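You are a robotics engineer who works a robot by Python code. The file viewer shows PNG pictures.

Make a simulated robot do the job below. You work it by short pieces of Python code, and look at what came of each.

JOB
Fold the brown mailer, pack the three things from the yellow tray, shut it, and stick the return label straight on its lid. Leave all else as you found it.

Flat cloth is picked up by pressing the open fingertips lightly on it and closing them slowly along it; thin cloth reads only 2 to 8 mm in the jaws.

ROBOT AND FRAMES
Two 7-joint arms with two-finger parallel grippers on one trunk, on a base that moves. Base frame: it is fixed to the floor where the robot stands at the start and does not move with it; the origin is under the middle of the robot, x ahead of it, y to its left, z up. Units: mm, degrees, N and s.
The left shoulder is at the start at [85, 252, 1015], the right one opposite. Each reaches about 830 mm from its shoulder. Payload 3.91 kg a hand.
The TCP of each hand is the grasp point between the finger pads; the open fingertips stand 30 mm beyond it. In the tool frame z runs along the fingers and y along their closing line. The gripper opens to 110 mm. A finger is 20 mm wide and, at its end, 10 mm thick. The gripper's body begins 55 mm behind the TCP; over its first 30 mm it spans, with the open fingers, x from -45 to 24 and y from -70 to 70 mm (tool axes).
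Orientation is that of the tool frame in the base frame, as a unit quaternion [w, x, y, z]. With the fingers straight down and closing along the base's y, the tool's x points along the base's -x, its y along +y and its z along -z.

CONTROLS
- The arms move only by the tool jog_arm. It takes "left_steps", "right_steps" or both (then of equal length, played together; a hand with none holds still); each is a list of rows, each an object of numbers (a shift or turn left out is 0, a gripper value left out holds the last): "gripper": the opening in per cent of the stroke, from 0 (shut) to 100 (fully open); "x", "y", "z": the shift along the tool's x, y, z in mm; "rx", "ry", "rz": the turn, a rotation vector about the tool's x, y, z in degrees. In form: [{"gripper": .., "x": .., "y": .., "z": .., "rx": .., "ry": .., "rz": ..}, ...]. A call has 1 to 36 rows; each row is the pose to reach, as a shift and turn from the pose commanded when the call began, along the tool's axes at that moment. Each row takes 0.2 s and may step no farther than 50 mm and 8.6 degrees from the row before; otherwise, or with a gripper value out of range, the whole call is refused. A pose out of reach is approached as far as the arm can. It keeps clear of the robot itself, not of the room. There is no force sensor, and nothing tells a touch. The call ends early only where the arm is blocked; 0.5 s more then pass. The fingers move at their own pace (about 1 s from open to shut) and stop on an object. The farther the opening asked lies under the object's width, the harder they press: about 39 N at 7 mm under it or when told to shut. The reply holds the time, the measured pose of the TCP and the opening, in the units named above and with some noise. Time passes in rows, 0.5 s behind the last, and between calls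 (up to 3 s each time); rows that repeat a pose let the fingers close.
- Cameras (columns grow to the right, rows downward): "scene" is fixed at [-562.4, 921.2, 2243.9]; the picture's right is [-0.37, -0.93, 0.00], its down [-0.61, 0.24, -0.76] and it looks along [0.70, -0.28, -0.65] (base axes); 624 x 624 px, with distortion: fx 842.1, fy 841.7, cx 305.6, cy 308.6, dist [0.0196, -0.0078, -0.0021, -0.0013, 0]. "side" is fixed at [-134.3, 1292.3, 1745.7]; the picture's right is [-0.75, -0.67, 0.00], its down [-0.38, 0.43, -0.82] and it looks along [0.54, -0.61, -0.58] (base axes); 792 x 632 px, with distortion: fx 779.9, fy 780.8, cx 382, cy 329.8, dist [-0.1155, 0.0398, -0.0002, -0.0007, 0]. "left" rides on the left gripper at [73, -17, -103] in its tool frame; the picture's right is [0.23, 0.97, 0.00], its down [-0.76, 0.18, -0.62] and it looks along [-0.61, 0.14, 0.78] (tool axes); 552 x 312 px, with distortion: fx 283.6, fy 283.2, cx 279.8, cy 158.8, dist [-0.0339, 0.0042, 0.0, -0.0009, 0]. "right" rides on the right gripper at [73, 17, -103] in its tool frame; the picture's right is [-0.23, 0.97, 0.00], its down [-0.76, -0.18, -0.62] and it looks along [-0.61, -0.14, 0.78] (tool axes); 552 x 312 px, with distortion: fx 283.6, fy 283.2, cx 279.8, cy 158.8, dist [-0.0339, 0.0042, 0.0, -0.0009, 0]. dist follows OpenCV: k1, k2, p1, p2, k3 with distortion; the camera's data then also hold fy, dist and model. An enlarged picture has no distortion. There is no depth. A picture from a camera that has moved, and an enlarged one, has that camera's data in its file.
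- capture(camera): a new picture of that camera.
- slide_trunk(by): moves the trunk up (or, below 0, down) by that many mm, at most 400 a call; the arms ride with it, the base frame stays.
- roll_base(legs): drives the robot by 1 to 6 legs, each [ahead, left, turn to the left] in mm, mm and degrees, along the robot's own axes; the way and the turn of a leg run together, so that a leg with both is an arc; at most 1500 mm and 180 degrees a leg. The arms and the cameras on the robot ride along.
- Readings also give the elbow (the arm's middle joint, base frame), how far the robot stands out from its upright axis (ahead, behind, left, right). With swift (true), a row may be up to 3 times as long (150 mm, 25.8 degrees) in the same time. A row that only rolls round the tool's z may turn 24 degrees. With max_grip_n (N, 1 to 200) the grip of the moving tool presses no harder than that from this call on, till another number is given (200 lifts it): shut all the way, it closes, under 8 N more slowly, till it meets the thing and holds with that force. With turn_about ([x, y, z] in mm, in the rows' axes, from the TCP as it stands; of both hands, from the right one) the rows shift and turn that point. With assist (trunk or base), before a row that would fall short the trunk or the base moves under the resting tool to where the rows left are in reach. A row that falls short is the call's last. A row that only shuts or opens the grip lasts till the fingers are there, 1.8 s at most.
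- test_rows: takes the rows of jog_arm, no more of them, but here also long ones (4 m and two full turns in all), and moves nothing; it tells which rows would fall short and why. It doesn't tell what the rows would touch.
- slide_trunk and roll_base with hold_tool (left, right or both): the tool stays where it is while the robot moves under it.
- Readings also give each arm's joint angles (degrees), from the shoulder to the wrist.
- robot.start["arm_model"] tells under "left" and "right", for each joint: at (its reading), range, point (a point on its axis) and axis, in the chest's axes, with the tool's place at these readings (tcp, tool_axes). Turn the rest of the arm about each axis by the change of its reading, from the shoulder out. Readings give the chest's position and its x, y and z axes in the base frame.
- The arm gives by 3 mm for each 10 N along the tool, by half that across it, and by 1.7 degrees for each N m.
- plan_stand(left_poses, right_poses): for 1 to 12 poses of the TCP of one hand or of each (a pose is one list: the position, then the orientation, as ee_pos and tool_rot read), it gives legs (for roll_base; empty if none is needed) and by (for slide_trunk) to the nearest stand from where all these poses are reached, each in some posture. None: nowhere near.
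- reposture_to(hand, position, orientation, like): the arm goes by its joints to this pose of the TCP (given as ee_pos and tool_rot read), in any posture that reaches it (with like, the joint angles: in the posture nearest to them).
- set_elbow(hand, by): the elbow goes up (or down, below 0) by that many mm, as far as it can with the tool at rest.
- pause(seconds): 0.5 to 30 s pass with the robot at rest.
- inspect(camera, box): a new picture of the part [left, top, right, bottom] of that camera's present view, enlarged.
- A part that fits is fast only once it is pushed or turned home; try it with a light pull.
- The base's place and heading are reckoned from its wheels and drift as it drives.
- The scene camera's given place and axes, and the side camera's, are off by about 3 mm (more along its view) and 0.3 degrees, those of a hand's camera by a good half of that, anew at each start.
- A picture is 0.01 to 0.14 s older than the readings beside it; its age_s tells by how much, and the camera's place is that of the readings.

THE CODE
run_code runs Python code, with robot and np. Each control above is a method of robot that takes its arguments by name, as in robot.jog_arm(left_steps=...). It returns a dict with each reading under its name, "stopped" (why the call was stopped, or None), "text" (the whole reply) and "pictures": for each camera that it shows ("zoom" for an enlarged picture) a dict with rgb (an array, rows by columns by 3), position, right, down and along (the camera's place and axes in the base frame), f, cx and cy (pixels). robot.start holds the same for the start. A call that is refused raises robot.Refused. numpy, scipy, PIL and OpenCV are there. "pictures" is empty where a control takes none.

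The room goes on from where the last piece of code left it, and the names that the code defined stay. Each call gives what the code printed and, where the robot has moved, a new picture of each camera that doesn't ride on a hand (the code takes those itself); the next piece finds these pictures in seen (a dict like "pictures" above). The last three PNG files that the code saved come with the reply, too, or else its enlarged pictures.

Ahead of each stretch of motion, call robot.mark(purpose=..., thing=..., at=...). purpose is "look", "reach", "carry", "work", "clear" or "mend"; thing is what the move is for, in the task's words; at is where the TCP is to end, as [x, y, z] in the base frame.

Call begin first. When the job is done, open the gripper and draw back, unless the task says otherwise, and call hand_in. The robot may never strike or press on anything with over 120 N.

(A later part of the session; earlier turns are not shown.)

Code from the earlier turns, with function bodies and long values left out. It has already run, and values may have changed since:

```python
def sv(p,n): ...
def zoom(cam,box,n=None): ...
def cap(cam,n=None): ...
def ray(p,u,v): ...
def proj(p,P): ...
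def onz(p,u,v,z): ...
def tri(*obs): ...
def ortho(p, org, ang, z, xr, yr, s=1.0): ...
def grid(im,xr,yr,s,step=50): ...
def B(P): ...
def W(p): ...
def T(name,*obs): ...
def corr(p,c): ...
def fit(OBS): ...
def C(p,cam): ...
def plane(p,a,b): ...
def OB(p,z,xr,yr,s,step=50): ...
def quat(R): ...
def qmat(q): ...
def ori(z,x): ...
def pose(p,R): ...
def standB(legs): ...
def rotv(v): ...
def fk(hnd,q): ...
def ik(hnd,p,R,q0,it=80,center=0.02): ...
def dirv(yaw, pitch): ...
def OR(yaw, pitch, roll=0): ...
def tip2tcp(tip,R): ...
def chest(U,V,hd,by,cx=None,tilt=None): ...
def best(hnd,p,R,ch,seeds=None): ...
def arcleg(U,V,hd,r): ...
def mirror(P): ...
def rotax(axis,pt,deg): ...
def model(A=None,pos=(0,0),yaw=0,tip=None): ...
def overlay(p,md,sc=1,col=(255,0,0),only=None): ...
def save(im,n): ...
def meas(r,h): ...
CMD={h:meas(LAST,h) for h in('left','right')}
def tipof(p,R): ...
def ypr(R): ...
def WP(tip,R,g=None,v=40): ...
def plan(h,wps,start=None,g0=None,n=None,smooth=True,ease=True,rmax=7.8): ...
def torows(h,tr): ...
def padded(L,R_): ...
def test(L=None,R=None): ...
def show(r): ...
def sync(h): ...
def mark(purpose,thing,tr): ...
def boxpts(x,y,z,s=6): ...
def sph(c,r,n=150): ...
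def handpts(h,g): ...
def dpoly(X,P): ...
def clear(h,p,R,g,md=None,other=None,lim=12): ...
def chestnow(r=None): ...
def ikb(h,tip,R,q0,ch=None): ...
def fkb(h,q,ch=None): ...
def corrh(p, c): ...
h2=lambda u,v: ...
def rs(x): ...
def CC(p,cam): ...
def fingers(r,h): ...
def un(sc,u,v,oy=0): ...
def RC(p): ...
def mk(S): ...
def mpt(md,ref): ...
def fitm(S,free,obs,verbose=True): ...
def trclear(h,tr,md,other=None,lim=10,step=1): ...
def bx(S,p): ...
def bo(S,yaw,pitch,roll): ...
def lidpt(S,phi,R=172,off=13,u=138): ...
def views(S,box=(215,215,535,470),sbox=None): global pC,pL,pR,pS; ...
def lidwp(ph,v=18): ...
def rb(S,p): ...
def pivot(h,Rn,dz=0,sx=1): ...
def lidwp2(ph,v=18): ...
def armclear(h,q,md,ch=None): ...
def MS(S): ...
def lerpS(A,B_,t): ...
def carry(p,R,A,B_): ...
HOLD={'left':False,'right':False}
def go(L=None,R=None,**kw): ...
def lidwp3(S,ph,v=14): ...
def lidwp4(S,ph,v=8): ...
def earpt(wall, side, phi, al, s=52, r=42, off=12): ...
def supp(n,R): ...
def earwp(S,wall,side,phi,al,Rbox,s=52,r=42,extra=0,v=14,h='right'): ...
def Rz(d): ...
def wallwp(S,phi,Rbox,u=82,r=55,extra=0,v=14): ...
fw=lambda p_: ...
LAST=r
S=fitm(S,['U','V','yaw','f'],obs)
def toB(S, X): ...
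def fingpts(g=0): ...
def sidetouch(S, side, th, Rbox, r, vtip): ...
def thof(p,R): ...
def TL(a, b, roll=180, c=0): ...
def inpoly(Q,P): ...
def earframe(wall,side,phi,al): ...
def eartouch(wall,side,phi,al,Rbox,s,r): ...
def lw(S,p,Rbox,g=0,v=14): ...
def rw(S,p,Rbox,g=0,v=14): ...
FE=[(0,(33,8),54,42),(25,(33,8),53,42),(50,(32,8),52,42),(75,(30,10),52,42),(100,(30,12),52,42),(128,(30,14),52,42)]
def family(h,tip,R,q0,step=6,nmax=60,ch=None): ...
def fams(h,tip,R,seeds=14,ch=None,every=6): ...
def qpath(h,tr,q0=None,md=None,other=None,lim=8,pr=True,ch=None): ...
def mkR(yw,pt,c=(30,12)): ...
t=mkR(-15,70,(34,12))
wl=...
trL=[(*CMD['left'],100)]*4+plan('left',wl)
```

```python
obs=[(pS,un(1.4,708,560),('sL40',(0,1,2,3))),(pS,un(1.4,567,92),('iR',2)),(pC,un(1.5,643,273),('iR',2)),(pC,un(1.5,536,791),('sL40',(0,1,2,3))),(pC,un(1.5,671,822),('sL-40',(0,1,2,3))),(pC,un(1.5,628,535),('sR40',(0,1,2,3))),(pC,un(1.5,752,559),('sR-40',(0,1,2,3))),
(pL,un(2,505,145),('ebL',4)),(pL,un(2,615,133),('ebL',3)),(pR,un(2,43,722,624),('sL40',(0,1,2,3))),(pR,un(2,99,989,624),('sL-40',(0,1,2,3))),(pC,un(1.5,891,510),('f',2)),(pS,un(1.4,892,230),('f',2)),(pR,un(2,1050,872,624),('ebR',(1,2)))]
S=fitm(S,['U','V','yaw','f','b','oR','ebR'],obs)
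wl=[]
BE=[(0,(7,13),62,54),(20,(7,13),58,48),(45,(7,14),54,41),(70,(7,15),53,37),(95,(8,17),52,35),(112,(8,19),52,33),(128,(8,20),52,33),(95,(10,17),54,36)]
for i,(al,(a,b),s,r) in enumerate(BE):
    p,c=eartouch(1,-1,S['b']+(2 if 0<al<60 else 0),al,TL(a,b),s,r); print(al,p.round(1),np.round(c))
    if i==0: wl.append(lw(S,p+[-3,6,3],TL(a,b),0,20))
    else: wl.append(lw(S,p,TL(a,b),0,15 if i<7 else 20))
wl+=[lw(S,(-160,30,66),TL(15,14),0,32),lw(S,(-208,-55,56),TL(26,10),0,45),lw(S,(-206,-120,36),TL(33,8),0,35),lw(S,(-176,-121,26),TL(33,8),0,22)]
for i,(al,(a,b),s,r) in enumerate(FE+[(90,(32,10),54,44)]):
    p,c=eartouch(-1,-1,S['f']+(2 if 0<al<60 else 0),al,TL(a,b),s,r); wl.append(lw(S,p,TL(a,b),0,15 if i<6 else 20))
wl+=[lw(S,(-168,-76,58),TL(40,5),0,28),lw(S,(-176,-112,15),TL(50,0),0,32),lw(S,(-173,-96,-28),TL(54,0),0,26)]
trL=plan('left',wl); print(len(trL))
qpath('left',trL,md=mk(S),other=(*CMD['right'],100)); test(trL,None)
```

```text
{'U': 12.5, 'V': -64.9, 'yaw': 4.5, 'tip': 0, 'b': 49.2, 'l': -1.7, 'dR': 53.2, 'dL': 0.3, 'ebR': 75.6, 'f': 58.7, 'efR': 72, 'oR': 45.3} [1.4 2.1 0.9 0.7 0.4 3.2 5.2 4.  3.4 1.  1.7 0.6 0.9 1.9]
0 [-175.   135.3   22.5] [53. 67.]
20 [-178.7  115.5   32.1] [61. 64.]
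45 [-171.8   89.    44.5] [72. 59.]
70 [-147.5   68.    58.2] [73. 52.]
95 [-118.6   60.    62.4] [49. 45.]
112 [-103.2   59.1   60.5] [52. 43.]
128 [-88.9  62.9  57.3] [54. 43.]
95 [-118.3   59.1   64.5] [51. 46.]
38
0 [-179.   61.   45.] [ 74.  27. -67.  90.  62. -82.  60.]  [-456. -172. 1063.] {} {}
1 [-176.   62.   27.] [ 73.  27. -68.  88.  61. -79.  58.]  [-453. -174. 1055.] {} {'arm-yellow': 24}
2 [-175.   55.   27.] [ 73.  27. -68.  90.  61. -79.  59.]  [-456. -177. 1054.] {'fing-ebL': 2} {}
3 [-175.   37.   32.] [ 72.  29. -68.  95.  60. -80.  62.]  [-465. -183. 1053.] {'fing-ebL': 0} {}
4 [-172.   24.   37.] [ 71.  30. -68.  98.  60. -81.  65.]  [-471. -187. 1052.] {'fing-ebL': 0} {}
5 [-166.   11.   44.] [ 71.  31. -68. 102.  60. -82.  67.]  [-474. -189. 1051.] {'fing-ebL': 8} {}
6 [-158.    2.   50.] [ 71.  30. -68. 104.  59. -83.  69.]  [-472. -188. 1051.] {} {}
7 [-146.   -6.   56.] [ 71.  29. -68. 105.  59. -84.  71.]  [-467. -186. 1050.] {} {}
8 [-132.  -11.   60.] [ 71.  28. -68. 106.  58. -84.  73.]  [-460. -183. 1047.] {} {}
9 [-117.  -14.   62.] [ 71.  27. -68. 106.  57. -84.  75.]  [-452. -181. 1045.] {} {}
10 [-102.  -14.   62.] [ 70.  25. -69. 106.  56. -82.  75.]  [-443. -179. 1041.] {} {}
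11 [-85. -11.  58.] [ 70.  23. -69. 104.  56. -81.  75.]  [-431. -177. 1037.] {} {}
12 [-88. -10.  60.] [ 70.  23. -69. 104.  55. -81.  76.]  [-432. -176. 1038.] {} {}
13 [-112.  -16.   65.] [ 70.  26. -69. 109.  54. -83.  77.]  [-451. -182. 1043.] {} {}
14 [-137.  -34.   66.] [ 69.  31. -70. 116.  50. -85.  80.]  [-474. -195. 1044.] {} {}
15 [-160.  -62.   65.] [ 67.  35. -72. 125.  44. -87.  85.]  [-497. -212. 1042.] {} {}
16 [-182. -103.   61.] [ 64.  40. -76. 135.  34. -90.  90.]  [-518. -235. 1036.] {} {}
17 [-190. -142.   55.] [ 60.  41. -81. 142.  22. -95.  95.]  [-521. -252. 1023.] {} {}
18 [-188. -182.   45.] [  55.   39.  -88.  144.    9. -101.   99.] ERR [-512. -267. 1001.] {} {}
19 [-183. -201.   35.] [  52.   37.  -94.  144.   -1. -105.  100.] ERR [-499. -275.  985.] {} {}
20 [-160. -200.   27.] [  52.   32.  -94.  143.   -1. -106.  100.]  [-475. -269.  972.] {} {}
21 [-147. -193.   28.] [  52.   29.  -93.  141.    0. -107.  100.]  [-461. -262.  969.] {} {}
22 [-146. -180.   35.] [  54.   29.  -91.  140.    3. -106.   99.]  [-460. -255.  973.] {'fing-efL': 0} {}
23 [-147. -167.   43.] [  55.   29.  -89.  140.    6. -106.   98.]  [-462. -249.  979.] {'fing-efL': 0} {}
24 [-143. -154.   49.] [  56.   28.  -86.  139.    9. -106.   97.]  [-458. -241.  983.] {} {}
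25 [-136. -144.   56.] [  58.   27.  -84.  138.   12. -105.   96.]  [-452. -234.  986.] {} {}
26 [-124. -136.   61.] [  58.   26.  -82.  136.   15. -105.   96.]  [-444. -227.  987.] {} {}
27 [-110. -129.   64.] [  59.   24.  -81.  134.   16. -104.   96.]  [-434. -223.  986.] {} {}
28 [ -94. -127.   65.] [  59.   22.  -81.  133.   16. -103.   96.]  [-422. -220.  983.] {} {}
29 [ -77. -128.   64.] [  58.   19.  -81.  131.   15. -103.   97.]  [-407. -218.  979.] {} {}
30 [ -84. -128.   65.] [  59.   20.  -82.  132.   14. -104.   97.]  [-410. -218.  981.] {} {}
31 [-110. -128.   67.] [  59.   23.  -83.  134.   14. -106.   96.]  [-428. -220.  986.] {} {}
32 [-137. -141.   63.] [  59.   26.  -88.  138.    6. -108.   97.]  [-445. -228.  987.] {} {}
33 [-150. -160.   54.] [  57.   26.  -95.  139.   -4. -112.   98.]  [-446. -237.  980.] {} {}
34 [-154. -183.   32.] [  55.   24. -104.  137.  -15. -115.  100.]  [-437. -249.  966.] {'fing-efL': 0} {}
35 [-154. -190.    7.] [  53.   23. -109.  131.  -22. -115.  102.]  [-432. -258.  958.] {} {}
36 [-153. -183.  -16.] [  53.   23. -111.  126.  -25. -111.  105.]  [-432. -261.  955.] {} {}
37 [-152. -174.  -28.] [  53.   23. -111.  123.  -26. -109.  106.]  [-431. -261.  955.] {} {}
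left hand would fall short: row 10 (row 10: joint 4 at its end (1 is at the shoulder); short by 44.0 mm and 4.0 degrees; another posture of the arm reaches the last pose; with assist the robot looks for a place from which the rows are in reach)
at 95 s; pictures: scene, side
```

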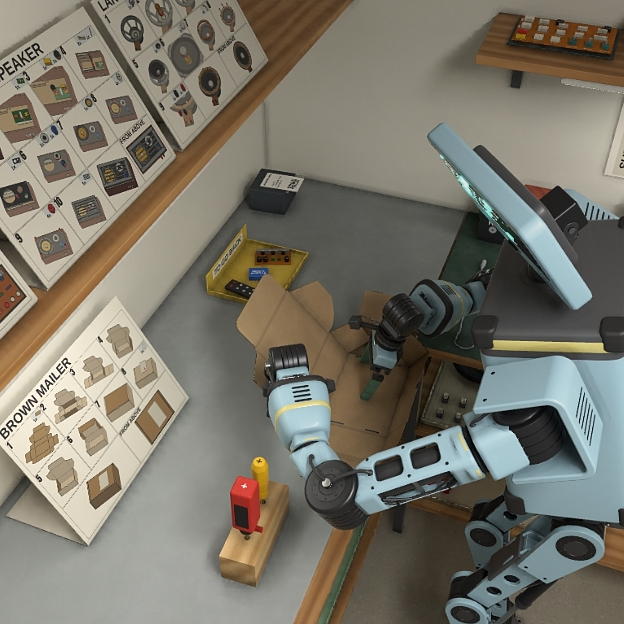

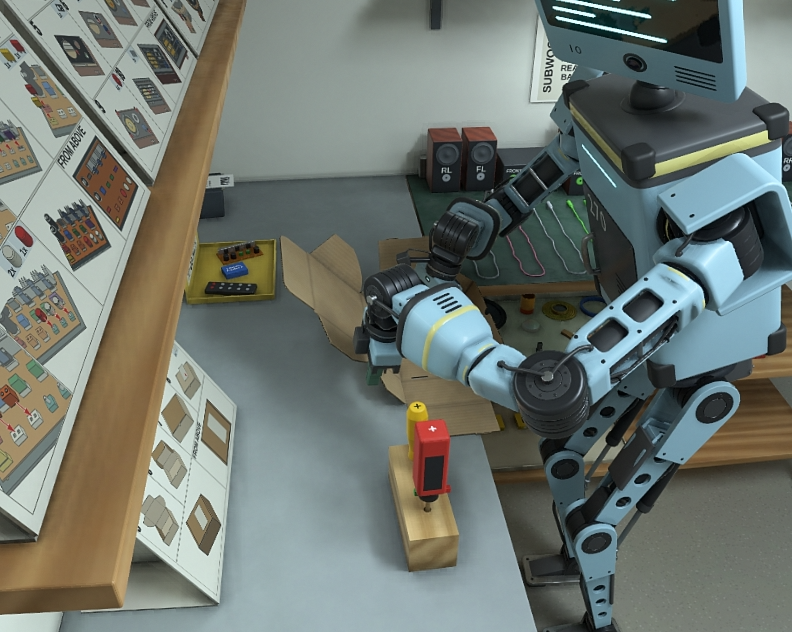

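```python
obs=[o for i,o in enumerate(obs) if i not in(5,6)]
S=fitm(S,['U','V','yaw','f','b','oR','ebR'],obs)
save(np.vstack([overlay(pL,mk(S),2),overlay(pR,mk(S),2)]),'a.png')
def earsL():
    wl=[]
    for i,(al,(a,b),s,r) in enumerate(BE):
        p,c=eartouch(1,-1,S['b']+(2 if 0<al<60 else 0),al,TL(a,b),s,r)
        if i==0: wl.append(lw(S,p+[-3,6,3],TL(a,b),0,20))
        else: wl.append(lw(S,p,TL(a,b),0,15 if i<7 else 20))
    wl+=[lw(S,(-160,30,66),TL(12,9),0,32),lw(S,(-204,-55,52),TL(20,0),0,45),lw(S,(-204,-118,32),TL(25,-3),0,35),lw(S,(-176,-120,24),TL(26,-2),0,22)]
    FE=[(0,(26,0),54,42),(25,(27,2),53,42),(50,(28,4),52,42),(75,(28,7),52,42),(100,(28,10),52,42),(128,(28,12),52,42),(90,(29,7),54,44)]
    for i,(al,(a,b),s,r) in enumerate(FE):
        p,c=eartouch(-1,-1,S['f']+(2 if 0<al<60 else 0),al,TL(a,b),s,r); print(al,p.round(),np.round(c)); wl.append(lw(S,p,TL(a,b),0,15 if i<6 else 20))
    wl+=[lw(S,(-172,-76,56),TL(35,3),0,28),lw(S,(-182,-108,15),TL(45,0),0,32),lw(S,(-178,-96,-30),TL(52,0),0,26)]
    return wl
trL=plan('left',earsL()); print(len(trL))
qpath('left',trL,md=mk({**S}),other=(*CMD['right'],100)); test(trL,None)
```

```text
{'U': 12.1, 'V': -65.6, 'yaw': 4.3, 'tip': 0, 'b': 48.3, 'l': -1.7, 'dR': 53.2, 'dL': 0.3, 'ebR': 75.6, 'f': 59.7, 'efR': 72, 'oR': 45.8} [1.9 0.6 0.4 0.3 0.8 3.7 3.1 1.2 1.8 0.8 1.1 1.5]
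0 [-167. -110.   31.] [44. 71.]
25 [-168.  -91.   42.] [45. 70.]
50 [-160.  -72.   52.] [52. 68.]
75 [-140.  -58.   61.] [51. 68.]
100 [-118.  -52.   65.] [46. 69.]
128 [-92. -55.  63.] [52. 45.]
90 [-127.  -53.   67.] [45. 71.]
38
0 [-179.   61.   45.] [ 74.  27. -67.  90.  62. -82.  60.]  [-456. -171. 1063.] {} {}
1 [-177.   62.   26.] [ 73.  27. -68.  88.  61. -79.  58.]  [-452. -174. 1055.] {} {'arm-yellow': 23}
2 [-176.   57.   26.] [ 73.  27. -68.  89.  61. -79.  59.]  [-455. -176. 1054.] {'fing-ebL': 3} {'arm-yellow': 25}
3 [-175.   39.   31.] [ 72.  29. -68.  94.  60. -80.  62.]  [-464. -182. 1053.] {'fing-ebL': 0} {}
4 [-173.   25.   36.] [ 71.  30. -68.  98.  60. -81.  64.]  [-470. -186. 1052.] {'fing-ebL': 0} {}
5 [-167.   13.   43.] [ 71.  31. -68. 101.  60. -82.  66.]  [-473. -189. 1051.] {'fing-ebL': 7} {}
6 [-159.    3.   49.] [ 71.  31. -68. 103.  60. -83.  68.]  [-473. -189. 1051.] {} {}
7 [-147.   -5.   56.] [ 71.  30. -68. 105.  59. -83.  71.]  [-468. -186. 1050.] {} {}
8 [-134.  -10.   60.] [ 71.  28. -68. 106.  59. -84.  72.]  [-461. -184. 1048.] {} {}
9 [-120.  -13.   62.] [ 71.  27. -68. 106.  57. -84.  74.]  [-453. -181. 1045.] {} {}
10 [-104.  -14.   62.] [ 70.  25. -68. 106.  56. -83.  75.]  [-444. -179. 1042.] {} {}
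11 [-88. -12.  59.] [ 70.  23. -69. 104.  56. -81.  75.]  [-434. -177. 1038.] {} {}
12 [-85.  -9.  59.] [ 70.  23. -69. 104.  55. -81.  75.]  [-430. -176. 1038.] {} {}
13 [-108.  -14.   65.] [ 70.  26. -69. 107.  55. -83.  76.]  [-448. -180. 1043.] {} {}
14 [-134.  -30.   66.] [ 71.  28. -70. 113.  53. -88.  79.]  [-461. -184. 1048.] {} {}
15 [-157.  -58.   65.] [ 71.  31. -73. 120.  49. -93.  83.]  [-475. -191. 1049.] {} {}
16 [-178.  -99.   59.] [ 69.  34. -77. 129.  43. -98.  89.]  [-489. -205. 1044.] {} {}
17 [-187. -139.   51.] [  67.   34.  -83.  136.   34. -105.   95.]  [-486. -212. 1031.] {} {}
18 [-186. -179.   41.] [  63.   31.  -89.  140.   26. -110.  100.]  [-475. -221. 1013.] {} {}
19 [-182. -199.   31.] [  61.   29.  -94.  141.   20. -114.  102.]  [-462. -225. 1000.] {} {}
20 [-159. -198.   24.] [  61.   25.  -95.  138.   18. -114.  103.]  [-440. -221.  990.] {} {}
21 [-147. -191.   29.] [  61.   24.  -94.  137.   18. -113.  103.]  [-433. -218.  991.] {'fing-efL': 7} {}
22 [-148. -178.   36.] [  62.   25.  -92.  137.   19. -111.  102.]  [-441. -215.  997.] {'fing-efL': 1} {}
23 [-149. -165.   44.] [  63.   26.  -91.  137.   20. -109.  101.]  [-448. -212. 1004.] {'fing-efL': 1} {}
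24 [-144. -152.   50.] [  64.   26.  -89.  137.   21. -107.  101.]  [-448. -208. 1009.] {} {}
25 [-135. -142.   57.] [  65.   26.  -87.  136.   22. -106.  100.]  [-446. -204. 1011.] {} {}
26 [-123. -134.   61.] [  65.   25.  -86.  134.   23. -105.  100.]  [-438. -200. 1012.] {} {}
27 [-108. -127.   64.] [  66.   23.  -85.  133.   23. -103.  100.]  [-431. -197. 1011.] {} {}
28 [ -92. -126.   64.] [  65.   21.  -85.  131.   22. -102.  101.]  [-418. -195. 1007.] {} {}
29 [ -76. -127.   63.] [  65.   19.  -85.  130.   22. -102.  102.]  [-406. -194. 1003.] {} {}
30 [ -89. -128.   65.] [  66.   20.  -86.  131.   22. -104.  101.]  [-411. -192. 1007.] {} {}
31 [-115. -128.   67.] [  66.   23.  -86.  133.   22. -106.  100.]  [-427. -194. 1013.] {} {}
32 [-141. -141.   62.] [  66.   26.  -91.  137.   17. -108.  101.]  [-445. -203. 1013.] {} {}
33 [-156. -159.   53.] [  64.   26.  -97.  140.    8. -112.  103.]  [-449. -211. 1005.] {} {}
34 [-160. -181.   30.] [  61.   25. -106.  138.   -4. -114.  106.]  [-441. -223.  990.] {'fing-efL': 0} {}
35 [-161. -187.    5.] [  60.   24. -112.  133.  -12. -114.  108.]  [-435. -231.  980.] {} {}
36 [-160. -182.  -18.] [  59.   23. -115.  128.  -17. -111.  110.]  [-432. -235.  974.] {} {}
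37 [-158. -175.  -30.] [  58.   23. -116.  124.  -19. -109.  111.]  [-429. -236.  972.] {} {}
every row is in reach
at 95 s; pictures: scene, side, a.png
```

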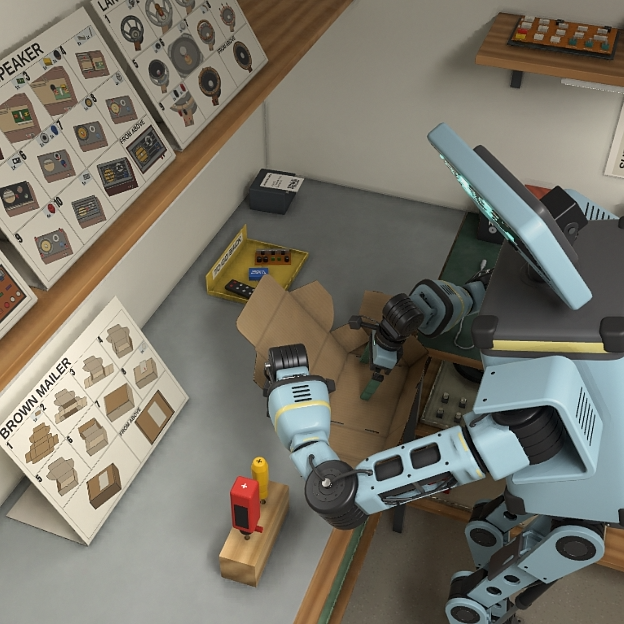

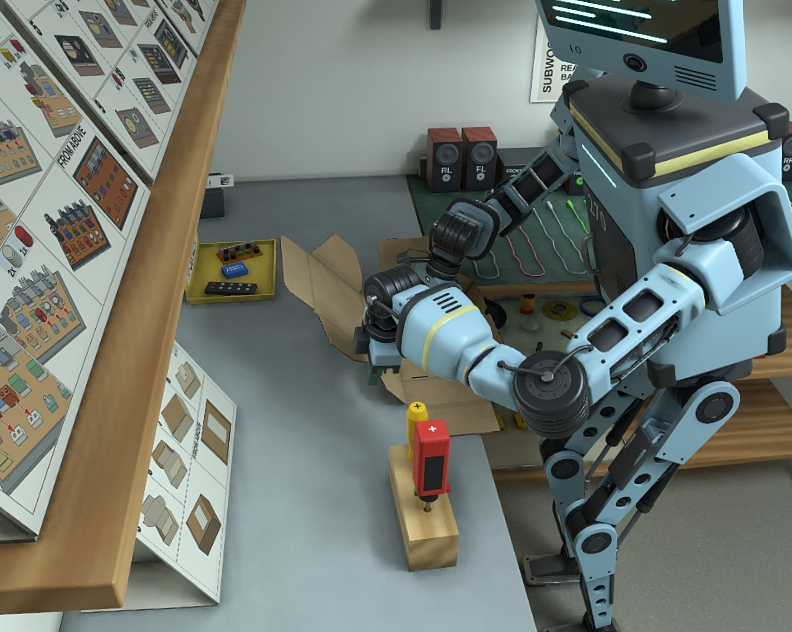

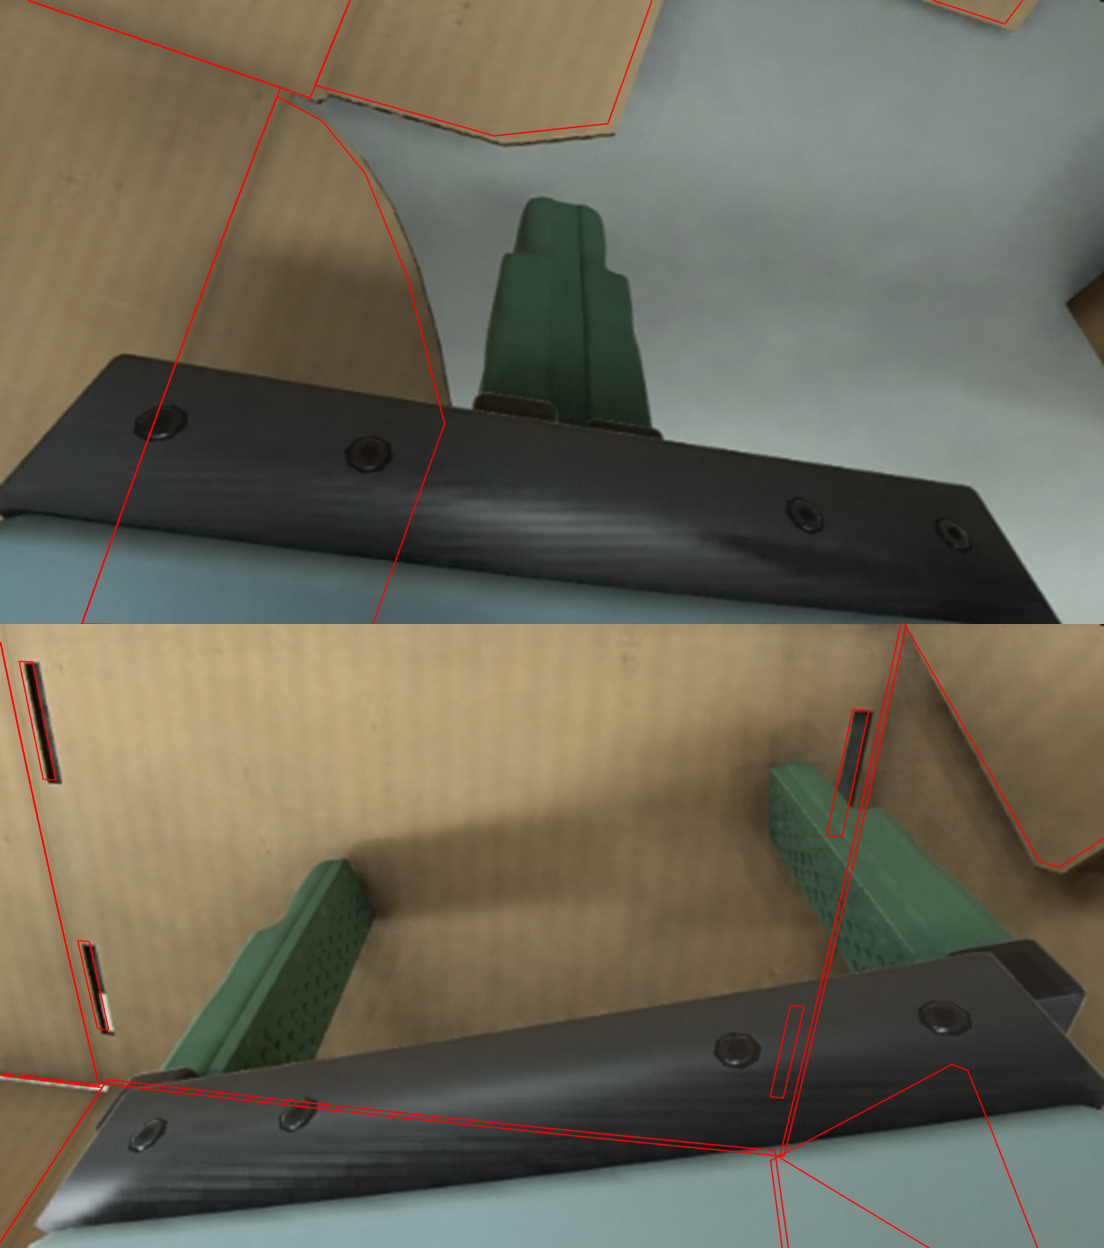

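```python
wl=earsL(); trL=plan('left',wl[:7])
mark('work','back-left ear of the brown mailer',trL)
r=go(trL,None)
views({**S,'ebL':128},(215,215,535,470),None)
```

```text
0 [-167. -110.   31.] [44. 71.]
25 [-168.  -91.   42.] [45. 70.]
50 [-160.  -72.   52.] [52. 68.]
75 [-140.  -58.   61.] [51. 68.]
100 [-118.  -52.   65.] [46. 69.]
128 [-92. -55.  63.] [52. 45.]
90 [-127.  -53.   67.] [45. 71.]
left tip [-81.4  -9.8  59.2] ypr [ 62.3  68.7 112. ] meas-cmd [ 0.1 -1.3  1.8] [0.3 0.3 0.1] open 0.0 q [ 70.  22. -68. 103.  55. -81.  75.] elb [-427. -178. 1036.]
right tip [ 42.7 -47.7   5.6] ypr [-20.4  69.6   0.1] meas-cmd [-1.5  0.3  5.4] [ 0.3  0.1 -0. ] open 109.5 q [  41.   30.  -50.  120.   27.  -94. -141.] elb [ 322. -276.  953.]
t 98.5 stopped None chest [ -69. -448. 1224.]
at 98 s; pictures: scene, side, a.png, b.png
```

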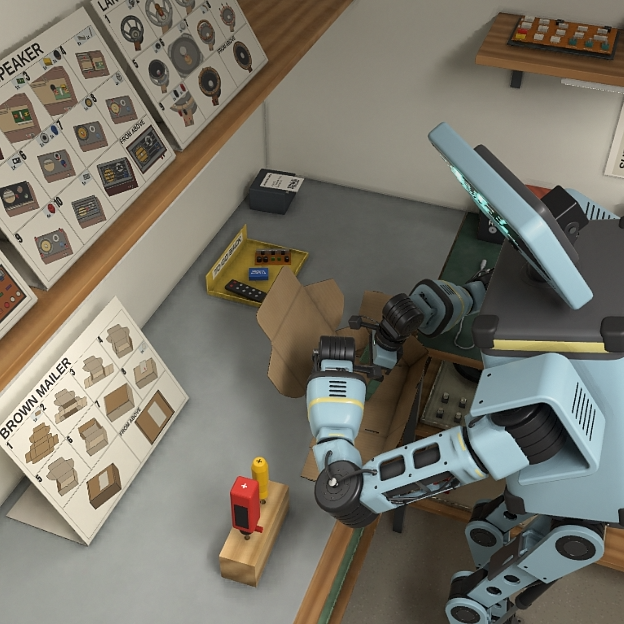

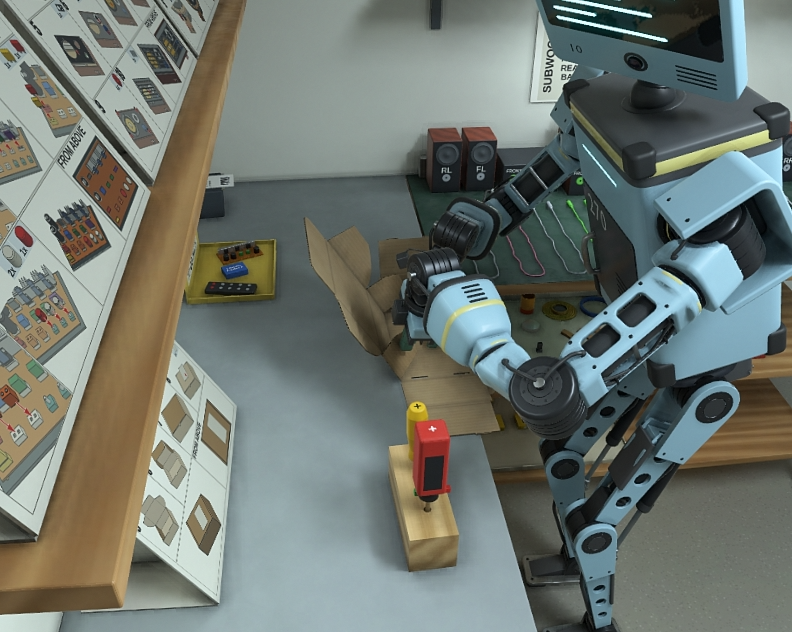

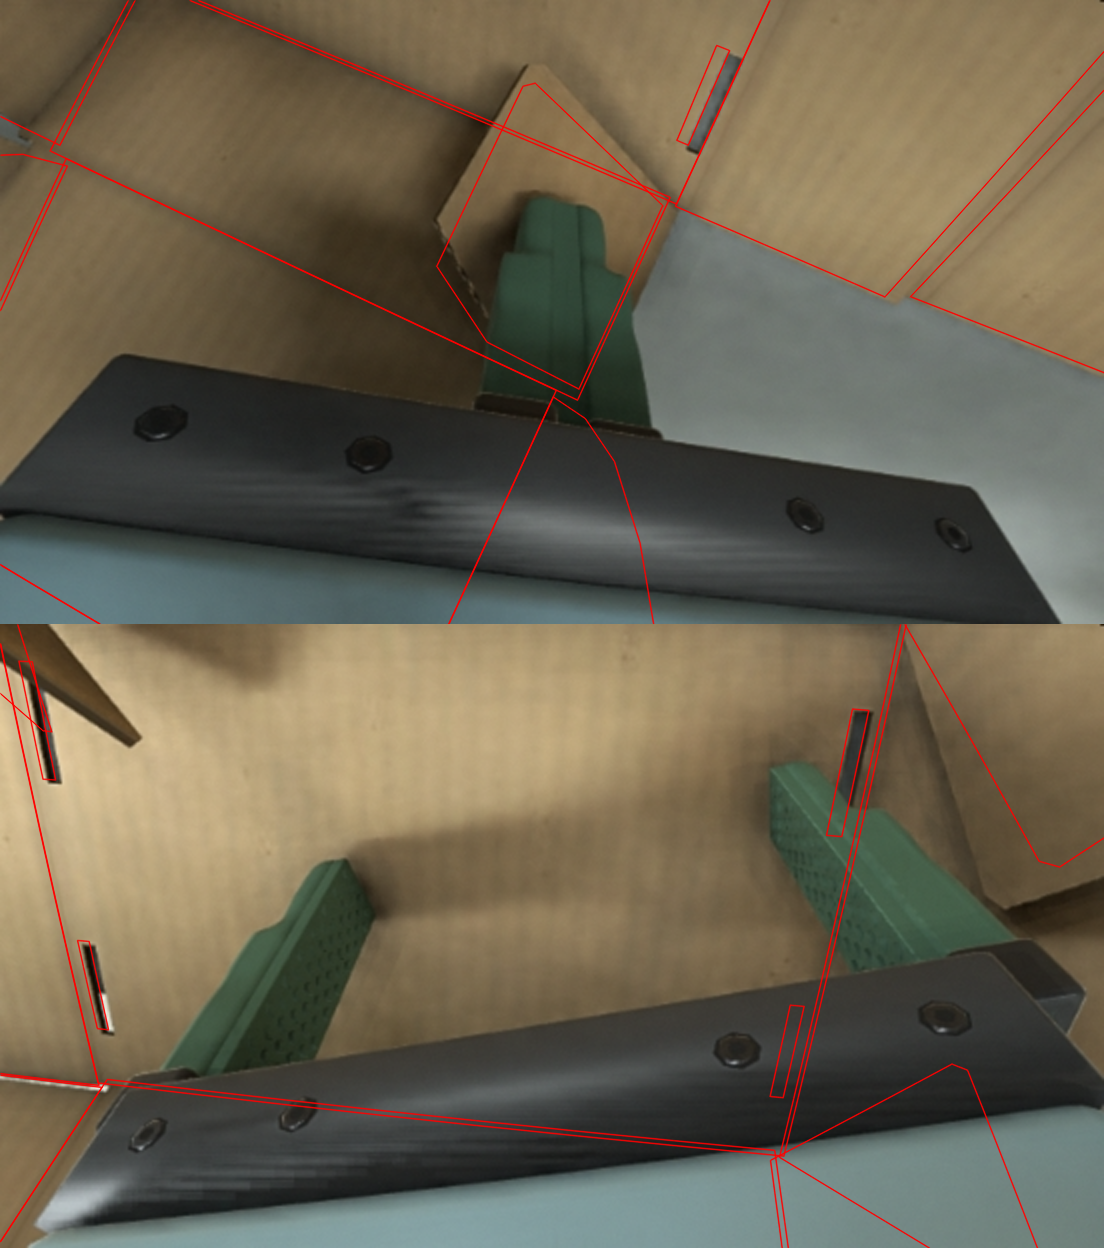

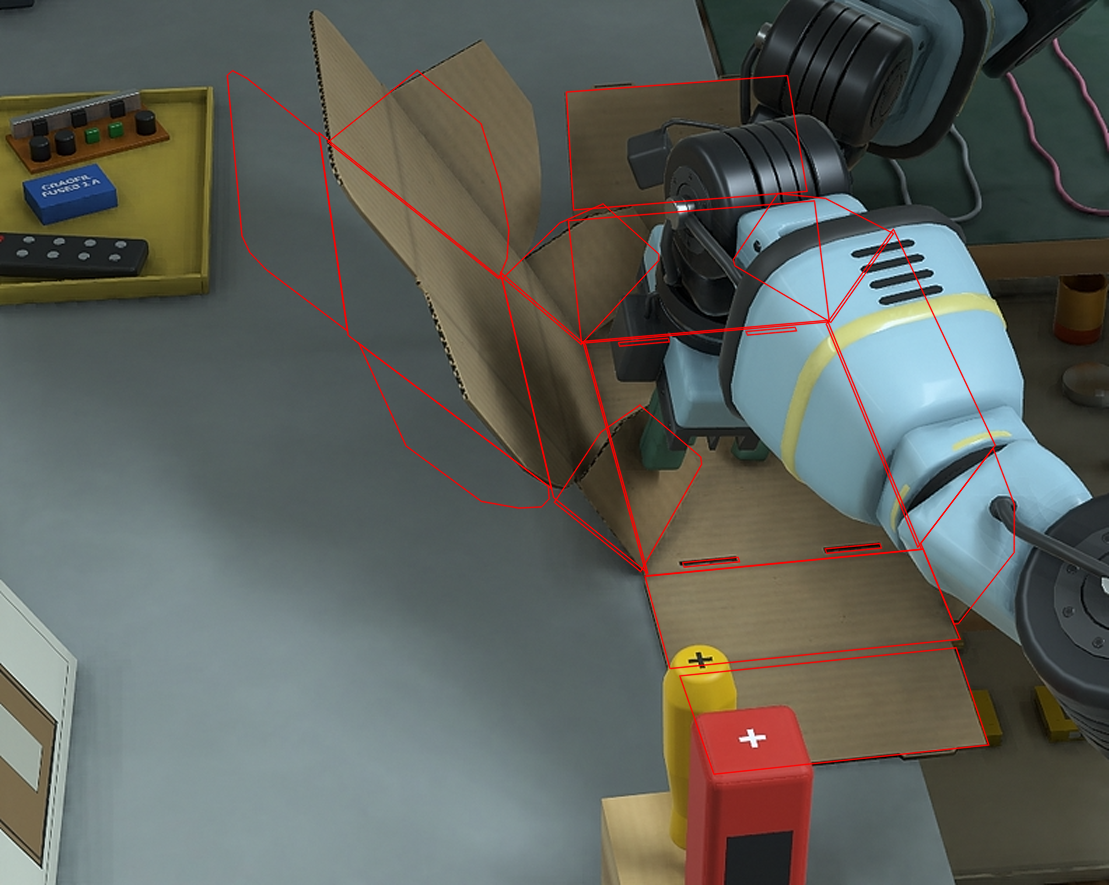

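```python
wl=[lw(S,(-118,58,66),TL(10,17),0,20),lw(S,(-162,28,68),TL(12,9),0,32),lw(S,(-207,-55,52),TL(20,-1),0,45),lw(S,(-207,-118,32),TL(24,-4),0,35),lw(S,(-178,-121,24),TL(26,-2),0,22)]
FE=[(0,(26,0),55,42),(25,(27,2),54,42),(50,(28,4),53,42),(75,(28,7),52,42),(100,(28,10),52,42),(126,(28,12),52,42)]
for i,(al,(a,b),s,r) in enumerate(FE):
    p,c=eartouch(-1,-1,S['f']+(3 if al>0 else 0),al,TL(a,b),s,r); wl.append(lw(S,p,TL(a,b),0,15))
trL=plan('left',wl); r=test(trL,None)
if 'every row' in r['text']:
    mark('work','front-left ear of the brown mailer',trL)
    r=go(trL,None)
    views({**S,'ebL':74,'efL':126},(215,215,535,470),(200,220,440,460))
```

```text
every row is in reach
left tip [ -78.  -124.3   62.1] ypr [ 16.2  59.6 156.3] meas-cmd [ 0.3 -0.7  0. ] [0.2 0.3 0.3] open 0.0 q [  65.   19.  -86.  129.   21. -102.  102.] elb [-404. -192. 1002.]
right tip [ 42.7 -47.7   5.6] ypr [-20.4  69.6   0.1] meas-cmd [-1.5  0.3  5.4] [ 0.3  0.1 -0. ] open 109.5 q [  41.   30.  -50.  120.   27.  -94. -141.] elb [ 322. -276.  953.]
t 103.2 stopped None chest [ -69. -448. 1224.]
at 103 s; pictures: scene, side, a.png, b.png, c.png
```

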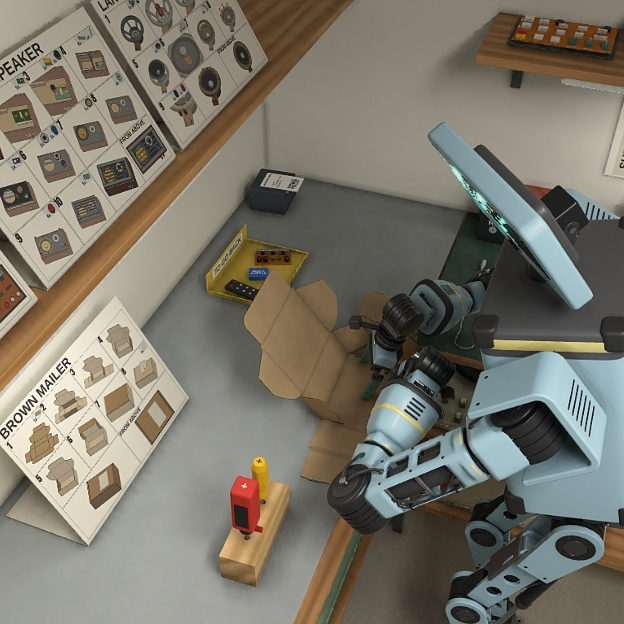

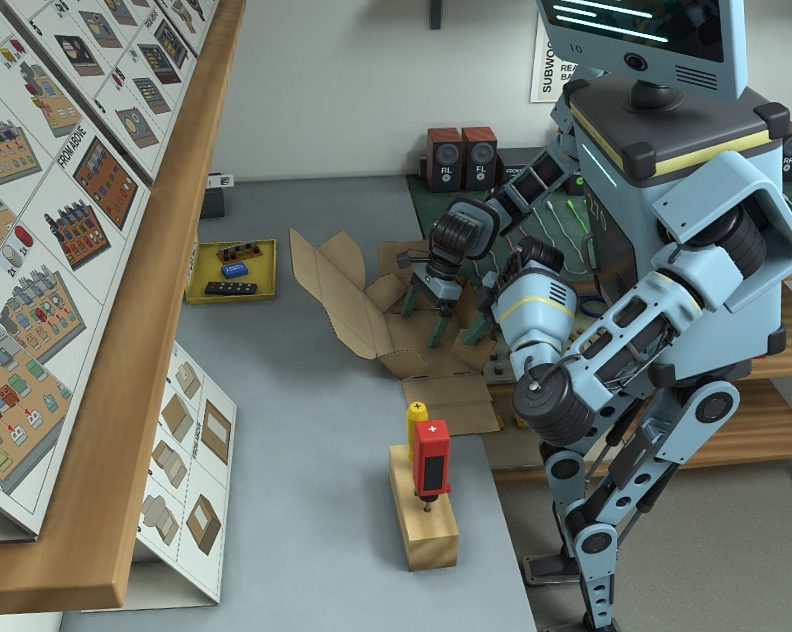

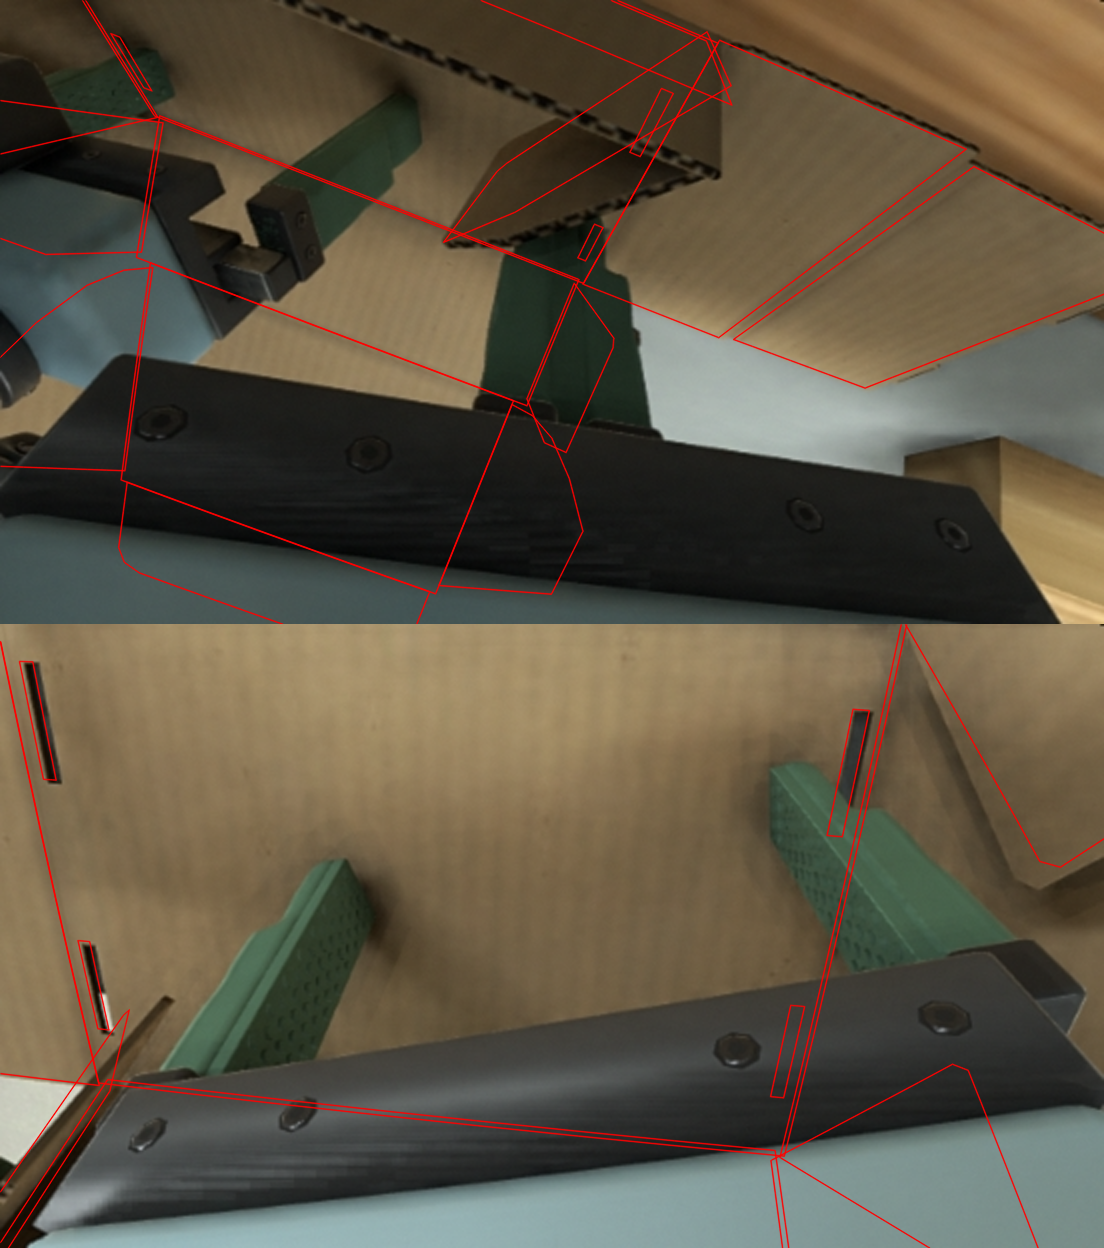

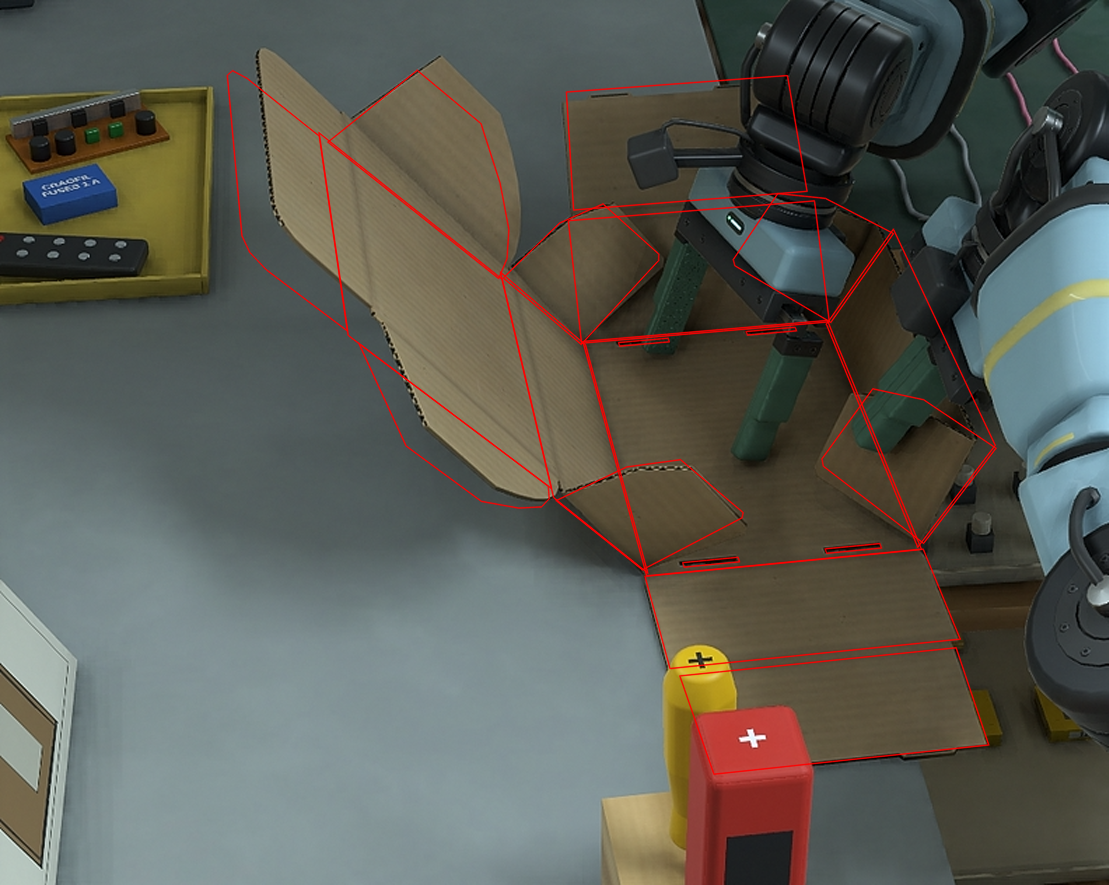

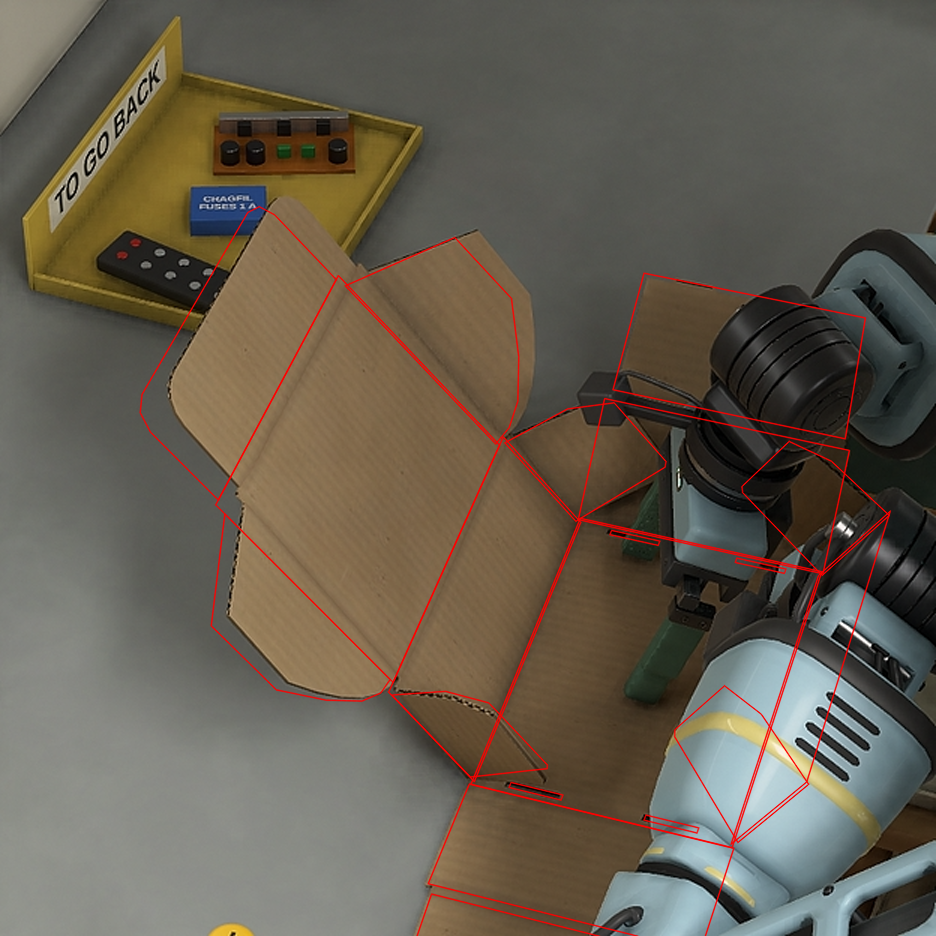

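```python
S.update(b=53,ebL=75,efL=72,f=61)
p,c=eartouch(-1,-1,62,90,TL(29,7),54,44)
wl=[lw(S,p,TL(29,7),0,20),lw(S,(-172,-74,56),TL(35,3),0,28),lw(S,(-182,-106,15),TL(45,0),0,32),lw(S,(-178,-92,-28),TL(52,0),0,26),lw(S,(-175,-59,-35),TL(53,0),0,22)]
for th,yw,pt,r_,vt in [(8,0,36,55,-57),(25,0,32,55,-57),(45,3,28,56,-56),(60,10,24,57,-55),(75,20,21,58,-54),(90,28,19,58,-52),(104,33,18,58,-52)]:
    Rb=OR(yw,pt,180); p=sidetouch(S,-1,th,Rb,r_,vt); print(th,p.round(1)); wl.append(lw(S,p,Rb,0,13))
trL=plan('left',wl); print(len(trL))
def thofL(p,R):
    X=toB(S,fingpts()@R.T+tipof(p,R)); X=X[X[:,1]>-78]
    return np.degrees(np.arctan2(X[:,2]-0,-X[:,0]-116)).max() if len(X) else -99
qpath('left',trL,md=lambda i:mk({**S,'oL':max(0,thofL(*trL[i][:2])) if i>8 else 0,'efL':72 if i<16 else 100}),other=(*CMD['right'],100)); test(trL,None)
```

```text
8 [-174.7  -57.   -21.1]
25 [-178.5  -57.    -2.4]
45 [-174.5  -56.    22.2]
60 [-162.8  -55.    40.3]
75 [-143.9  -54.    54.1]
90 [-126.9  -52.    59.5]
104 [-111.  -52.   60.]
19
0 [ -88. -124.   64.] [  65.   20.  -85.  130.   22. -102.  101.]  [-414. -193. 1009.] {'fing-efL': 2} {}
1 [-110. -125.   66.] [  66.   22.  -86.  132.   23. -105.  100.]  [-425. -193. 1014.] {'fing-efL': 0} {}
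2 [-136. -135.   63.] [  66.   25.  -89.  136.   18. -107.  101.]  [-443. -200. 1015.] {} {}
3 [-154. -153.   56.] [  65.   27.  -95.  139.   11. -110.  102.]  [-451. -209. 1010.] {} {}
4 [-160. -175.   35.] [  62.   26. -104.  139.   -1. -113.  105.]  [-444. -220.  995.] {} {}
5 [-161. -185.   10.] [  60.   24. -111.  134.  -11. -114.  107.]  [-437. -229.  983.] {} {}
6 [-159. -178.  -18.] [  59.   23. -114.  128.  -16. -110.  110.]  [-433. -234.  977.] {} {}
7 [-158. -164.  -31.] [  59.   23. -115.  123.  -18. -108.  111.]  [-431. -233.  976.] {} {}
8 [-158. -139.  -35.] [  61.   23. -114.  121.  -17. -104.  111.]  [-434. -226.  983.] {} {}
9 [-158. -136.  -25.] [  61.   23. -114.  122.  -17. -105.  110.]  [-434. -223.  986.] {'fing-oL': 2} {}
10 [-160. -136.  -11.] [  62.   23. -115.  124.  -19. -108.  110.]  [-434. -221.  988.] {'fing-oL': 3, 'body-f': 8, 'body-efL': 7} {}
11 [-161. -136.    3.] [  63.   23. -116.  125.  -22. -110.  109.]  [-435. -219.  991.] {'fing-oL': 3, 'body-f': 6, 'body-efL': 6} {}
12 [-159. -135.   17.] [  64.   23. -117.  127.  -24. -111.  108.]  [-435. -214.  995.] {'fing-oL': 2} {}
13 [-154. -134.   30.] [  66.   24. -119.  129.  -27. -110.  107.]  [-437. -208. 1003.] {'fing-oL': 2} {}
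14 [-144. -132.   42.] [  69.   24. -122.  130.  -30. -107.  106.]  [-440. -200. 1013.] {'fing-oL': 2} {}
15 [-132. -131.   52.] [  72.   25. -125.  131.  -32. -102.  105.]  [-446. -191. 1027.] {'fing-oL': 2} {}
16 [-117. -128.   58.] [  75.   26. -128.  132.  -35.  -96.  105.]  [-451. -183. 1042.] {'fing-oL': 1} {}
17 [-102. -126.   60.] [  78.   26. -129.  131.  -36.  -90.  106.]  [-451. -176. 1053.] {'fing-efL': 6, 'fing-oL': 0} {}
18 [ -95. -126.   60.] [  79.   26. -130.  130.  -37.  -88.  106.]  [-450. -173. 1056.] {'fing-efL': 0, 'fing-oL': 0} {}
every row is in reach
at 103 s; pictures: scene, side
```

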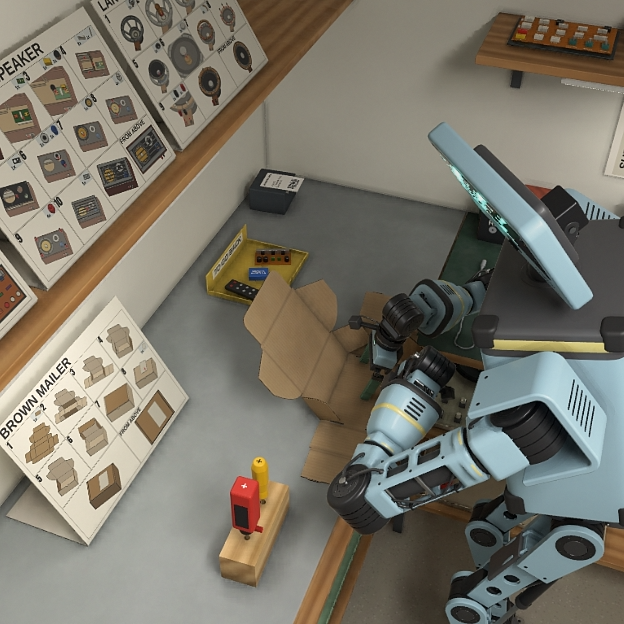

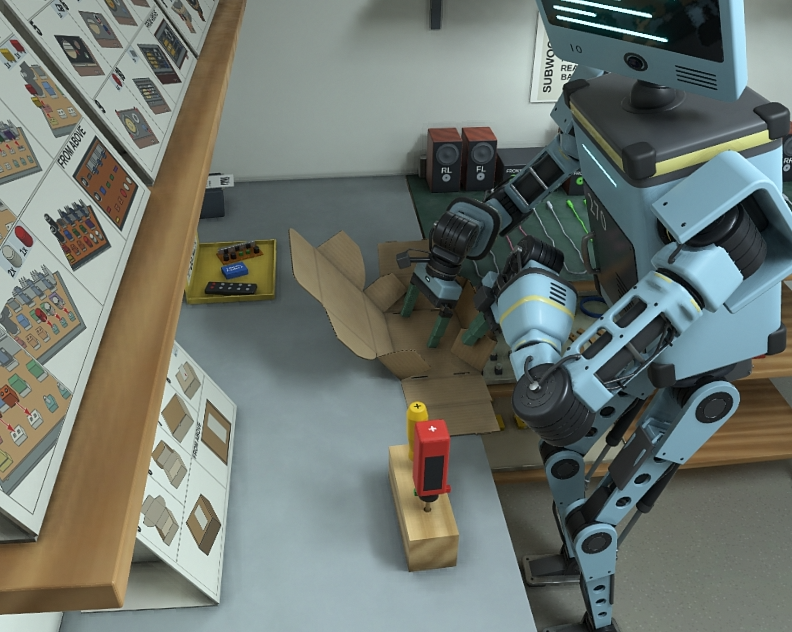

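```python
wl=wl[:3]+[lw(S,(-178,-92,-28),OR(4,38,180),0,26),lw(S,(-175,-59,-35),OR(6,37,180),0,22)]
for th,yw,pt,r_,vt in [(8,7,36,55,-57),(25,8,32,55,-57),(45,10,28,56,-56),(60,15,24,57,-55),(75,22,21,58,-54),(90,28,19,58,-52),(105,33,18,58,-52)]:
    Rb=OR(yw,pt,180); p=sidetouch(S,-1,th,Rb,r_,vt); wl.append(lw(S,p,Rb,0,13))
trL=plan('left',wl); r=test(trL,None)
if 'every row' in r['text']:
    mark('work','left side flap of the brown mailer',trL)
    r=go(trL,None)
    views({**S,'oL':105,'ebL':110,'efL':110},(215,215,535,470),(200,220,440,460))
```

```text
every row is in reach
left tip [ -95.5 -125.6   58.5] ypr [  28.    18.4 -179.3] meas-cmd [-1.4  0.  -1.2] [-0.1  0.8  0.5] open 0.0 q [  72.   30. -123.  130.  -39.  -84.   99.] elb [-469. -200. 1033.]
right tip [ 43.  -48.    5.5] ypr [-20.3  69.8  -0. ] meas-cmd [-1.3  0.1  5.4] [ 0.2  0.1 -0. ] open 109.5 q [  41.   30.  -50.  120.   27.  -94. -141.] elb [ 322. -275.  954.]
t 107.5 stopped None chest [ -69. -448. 1225.]
at 107 s; pictures: scene, side, a.png, b.png, c.png
```

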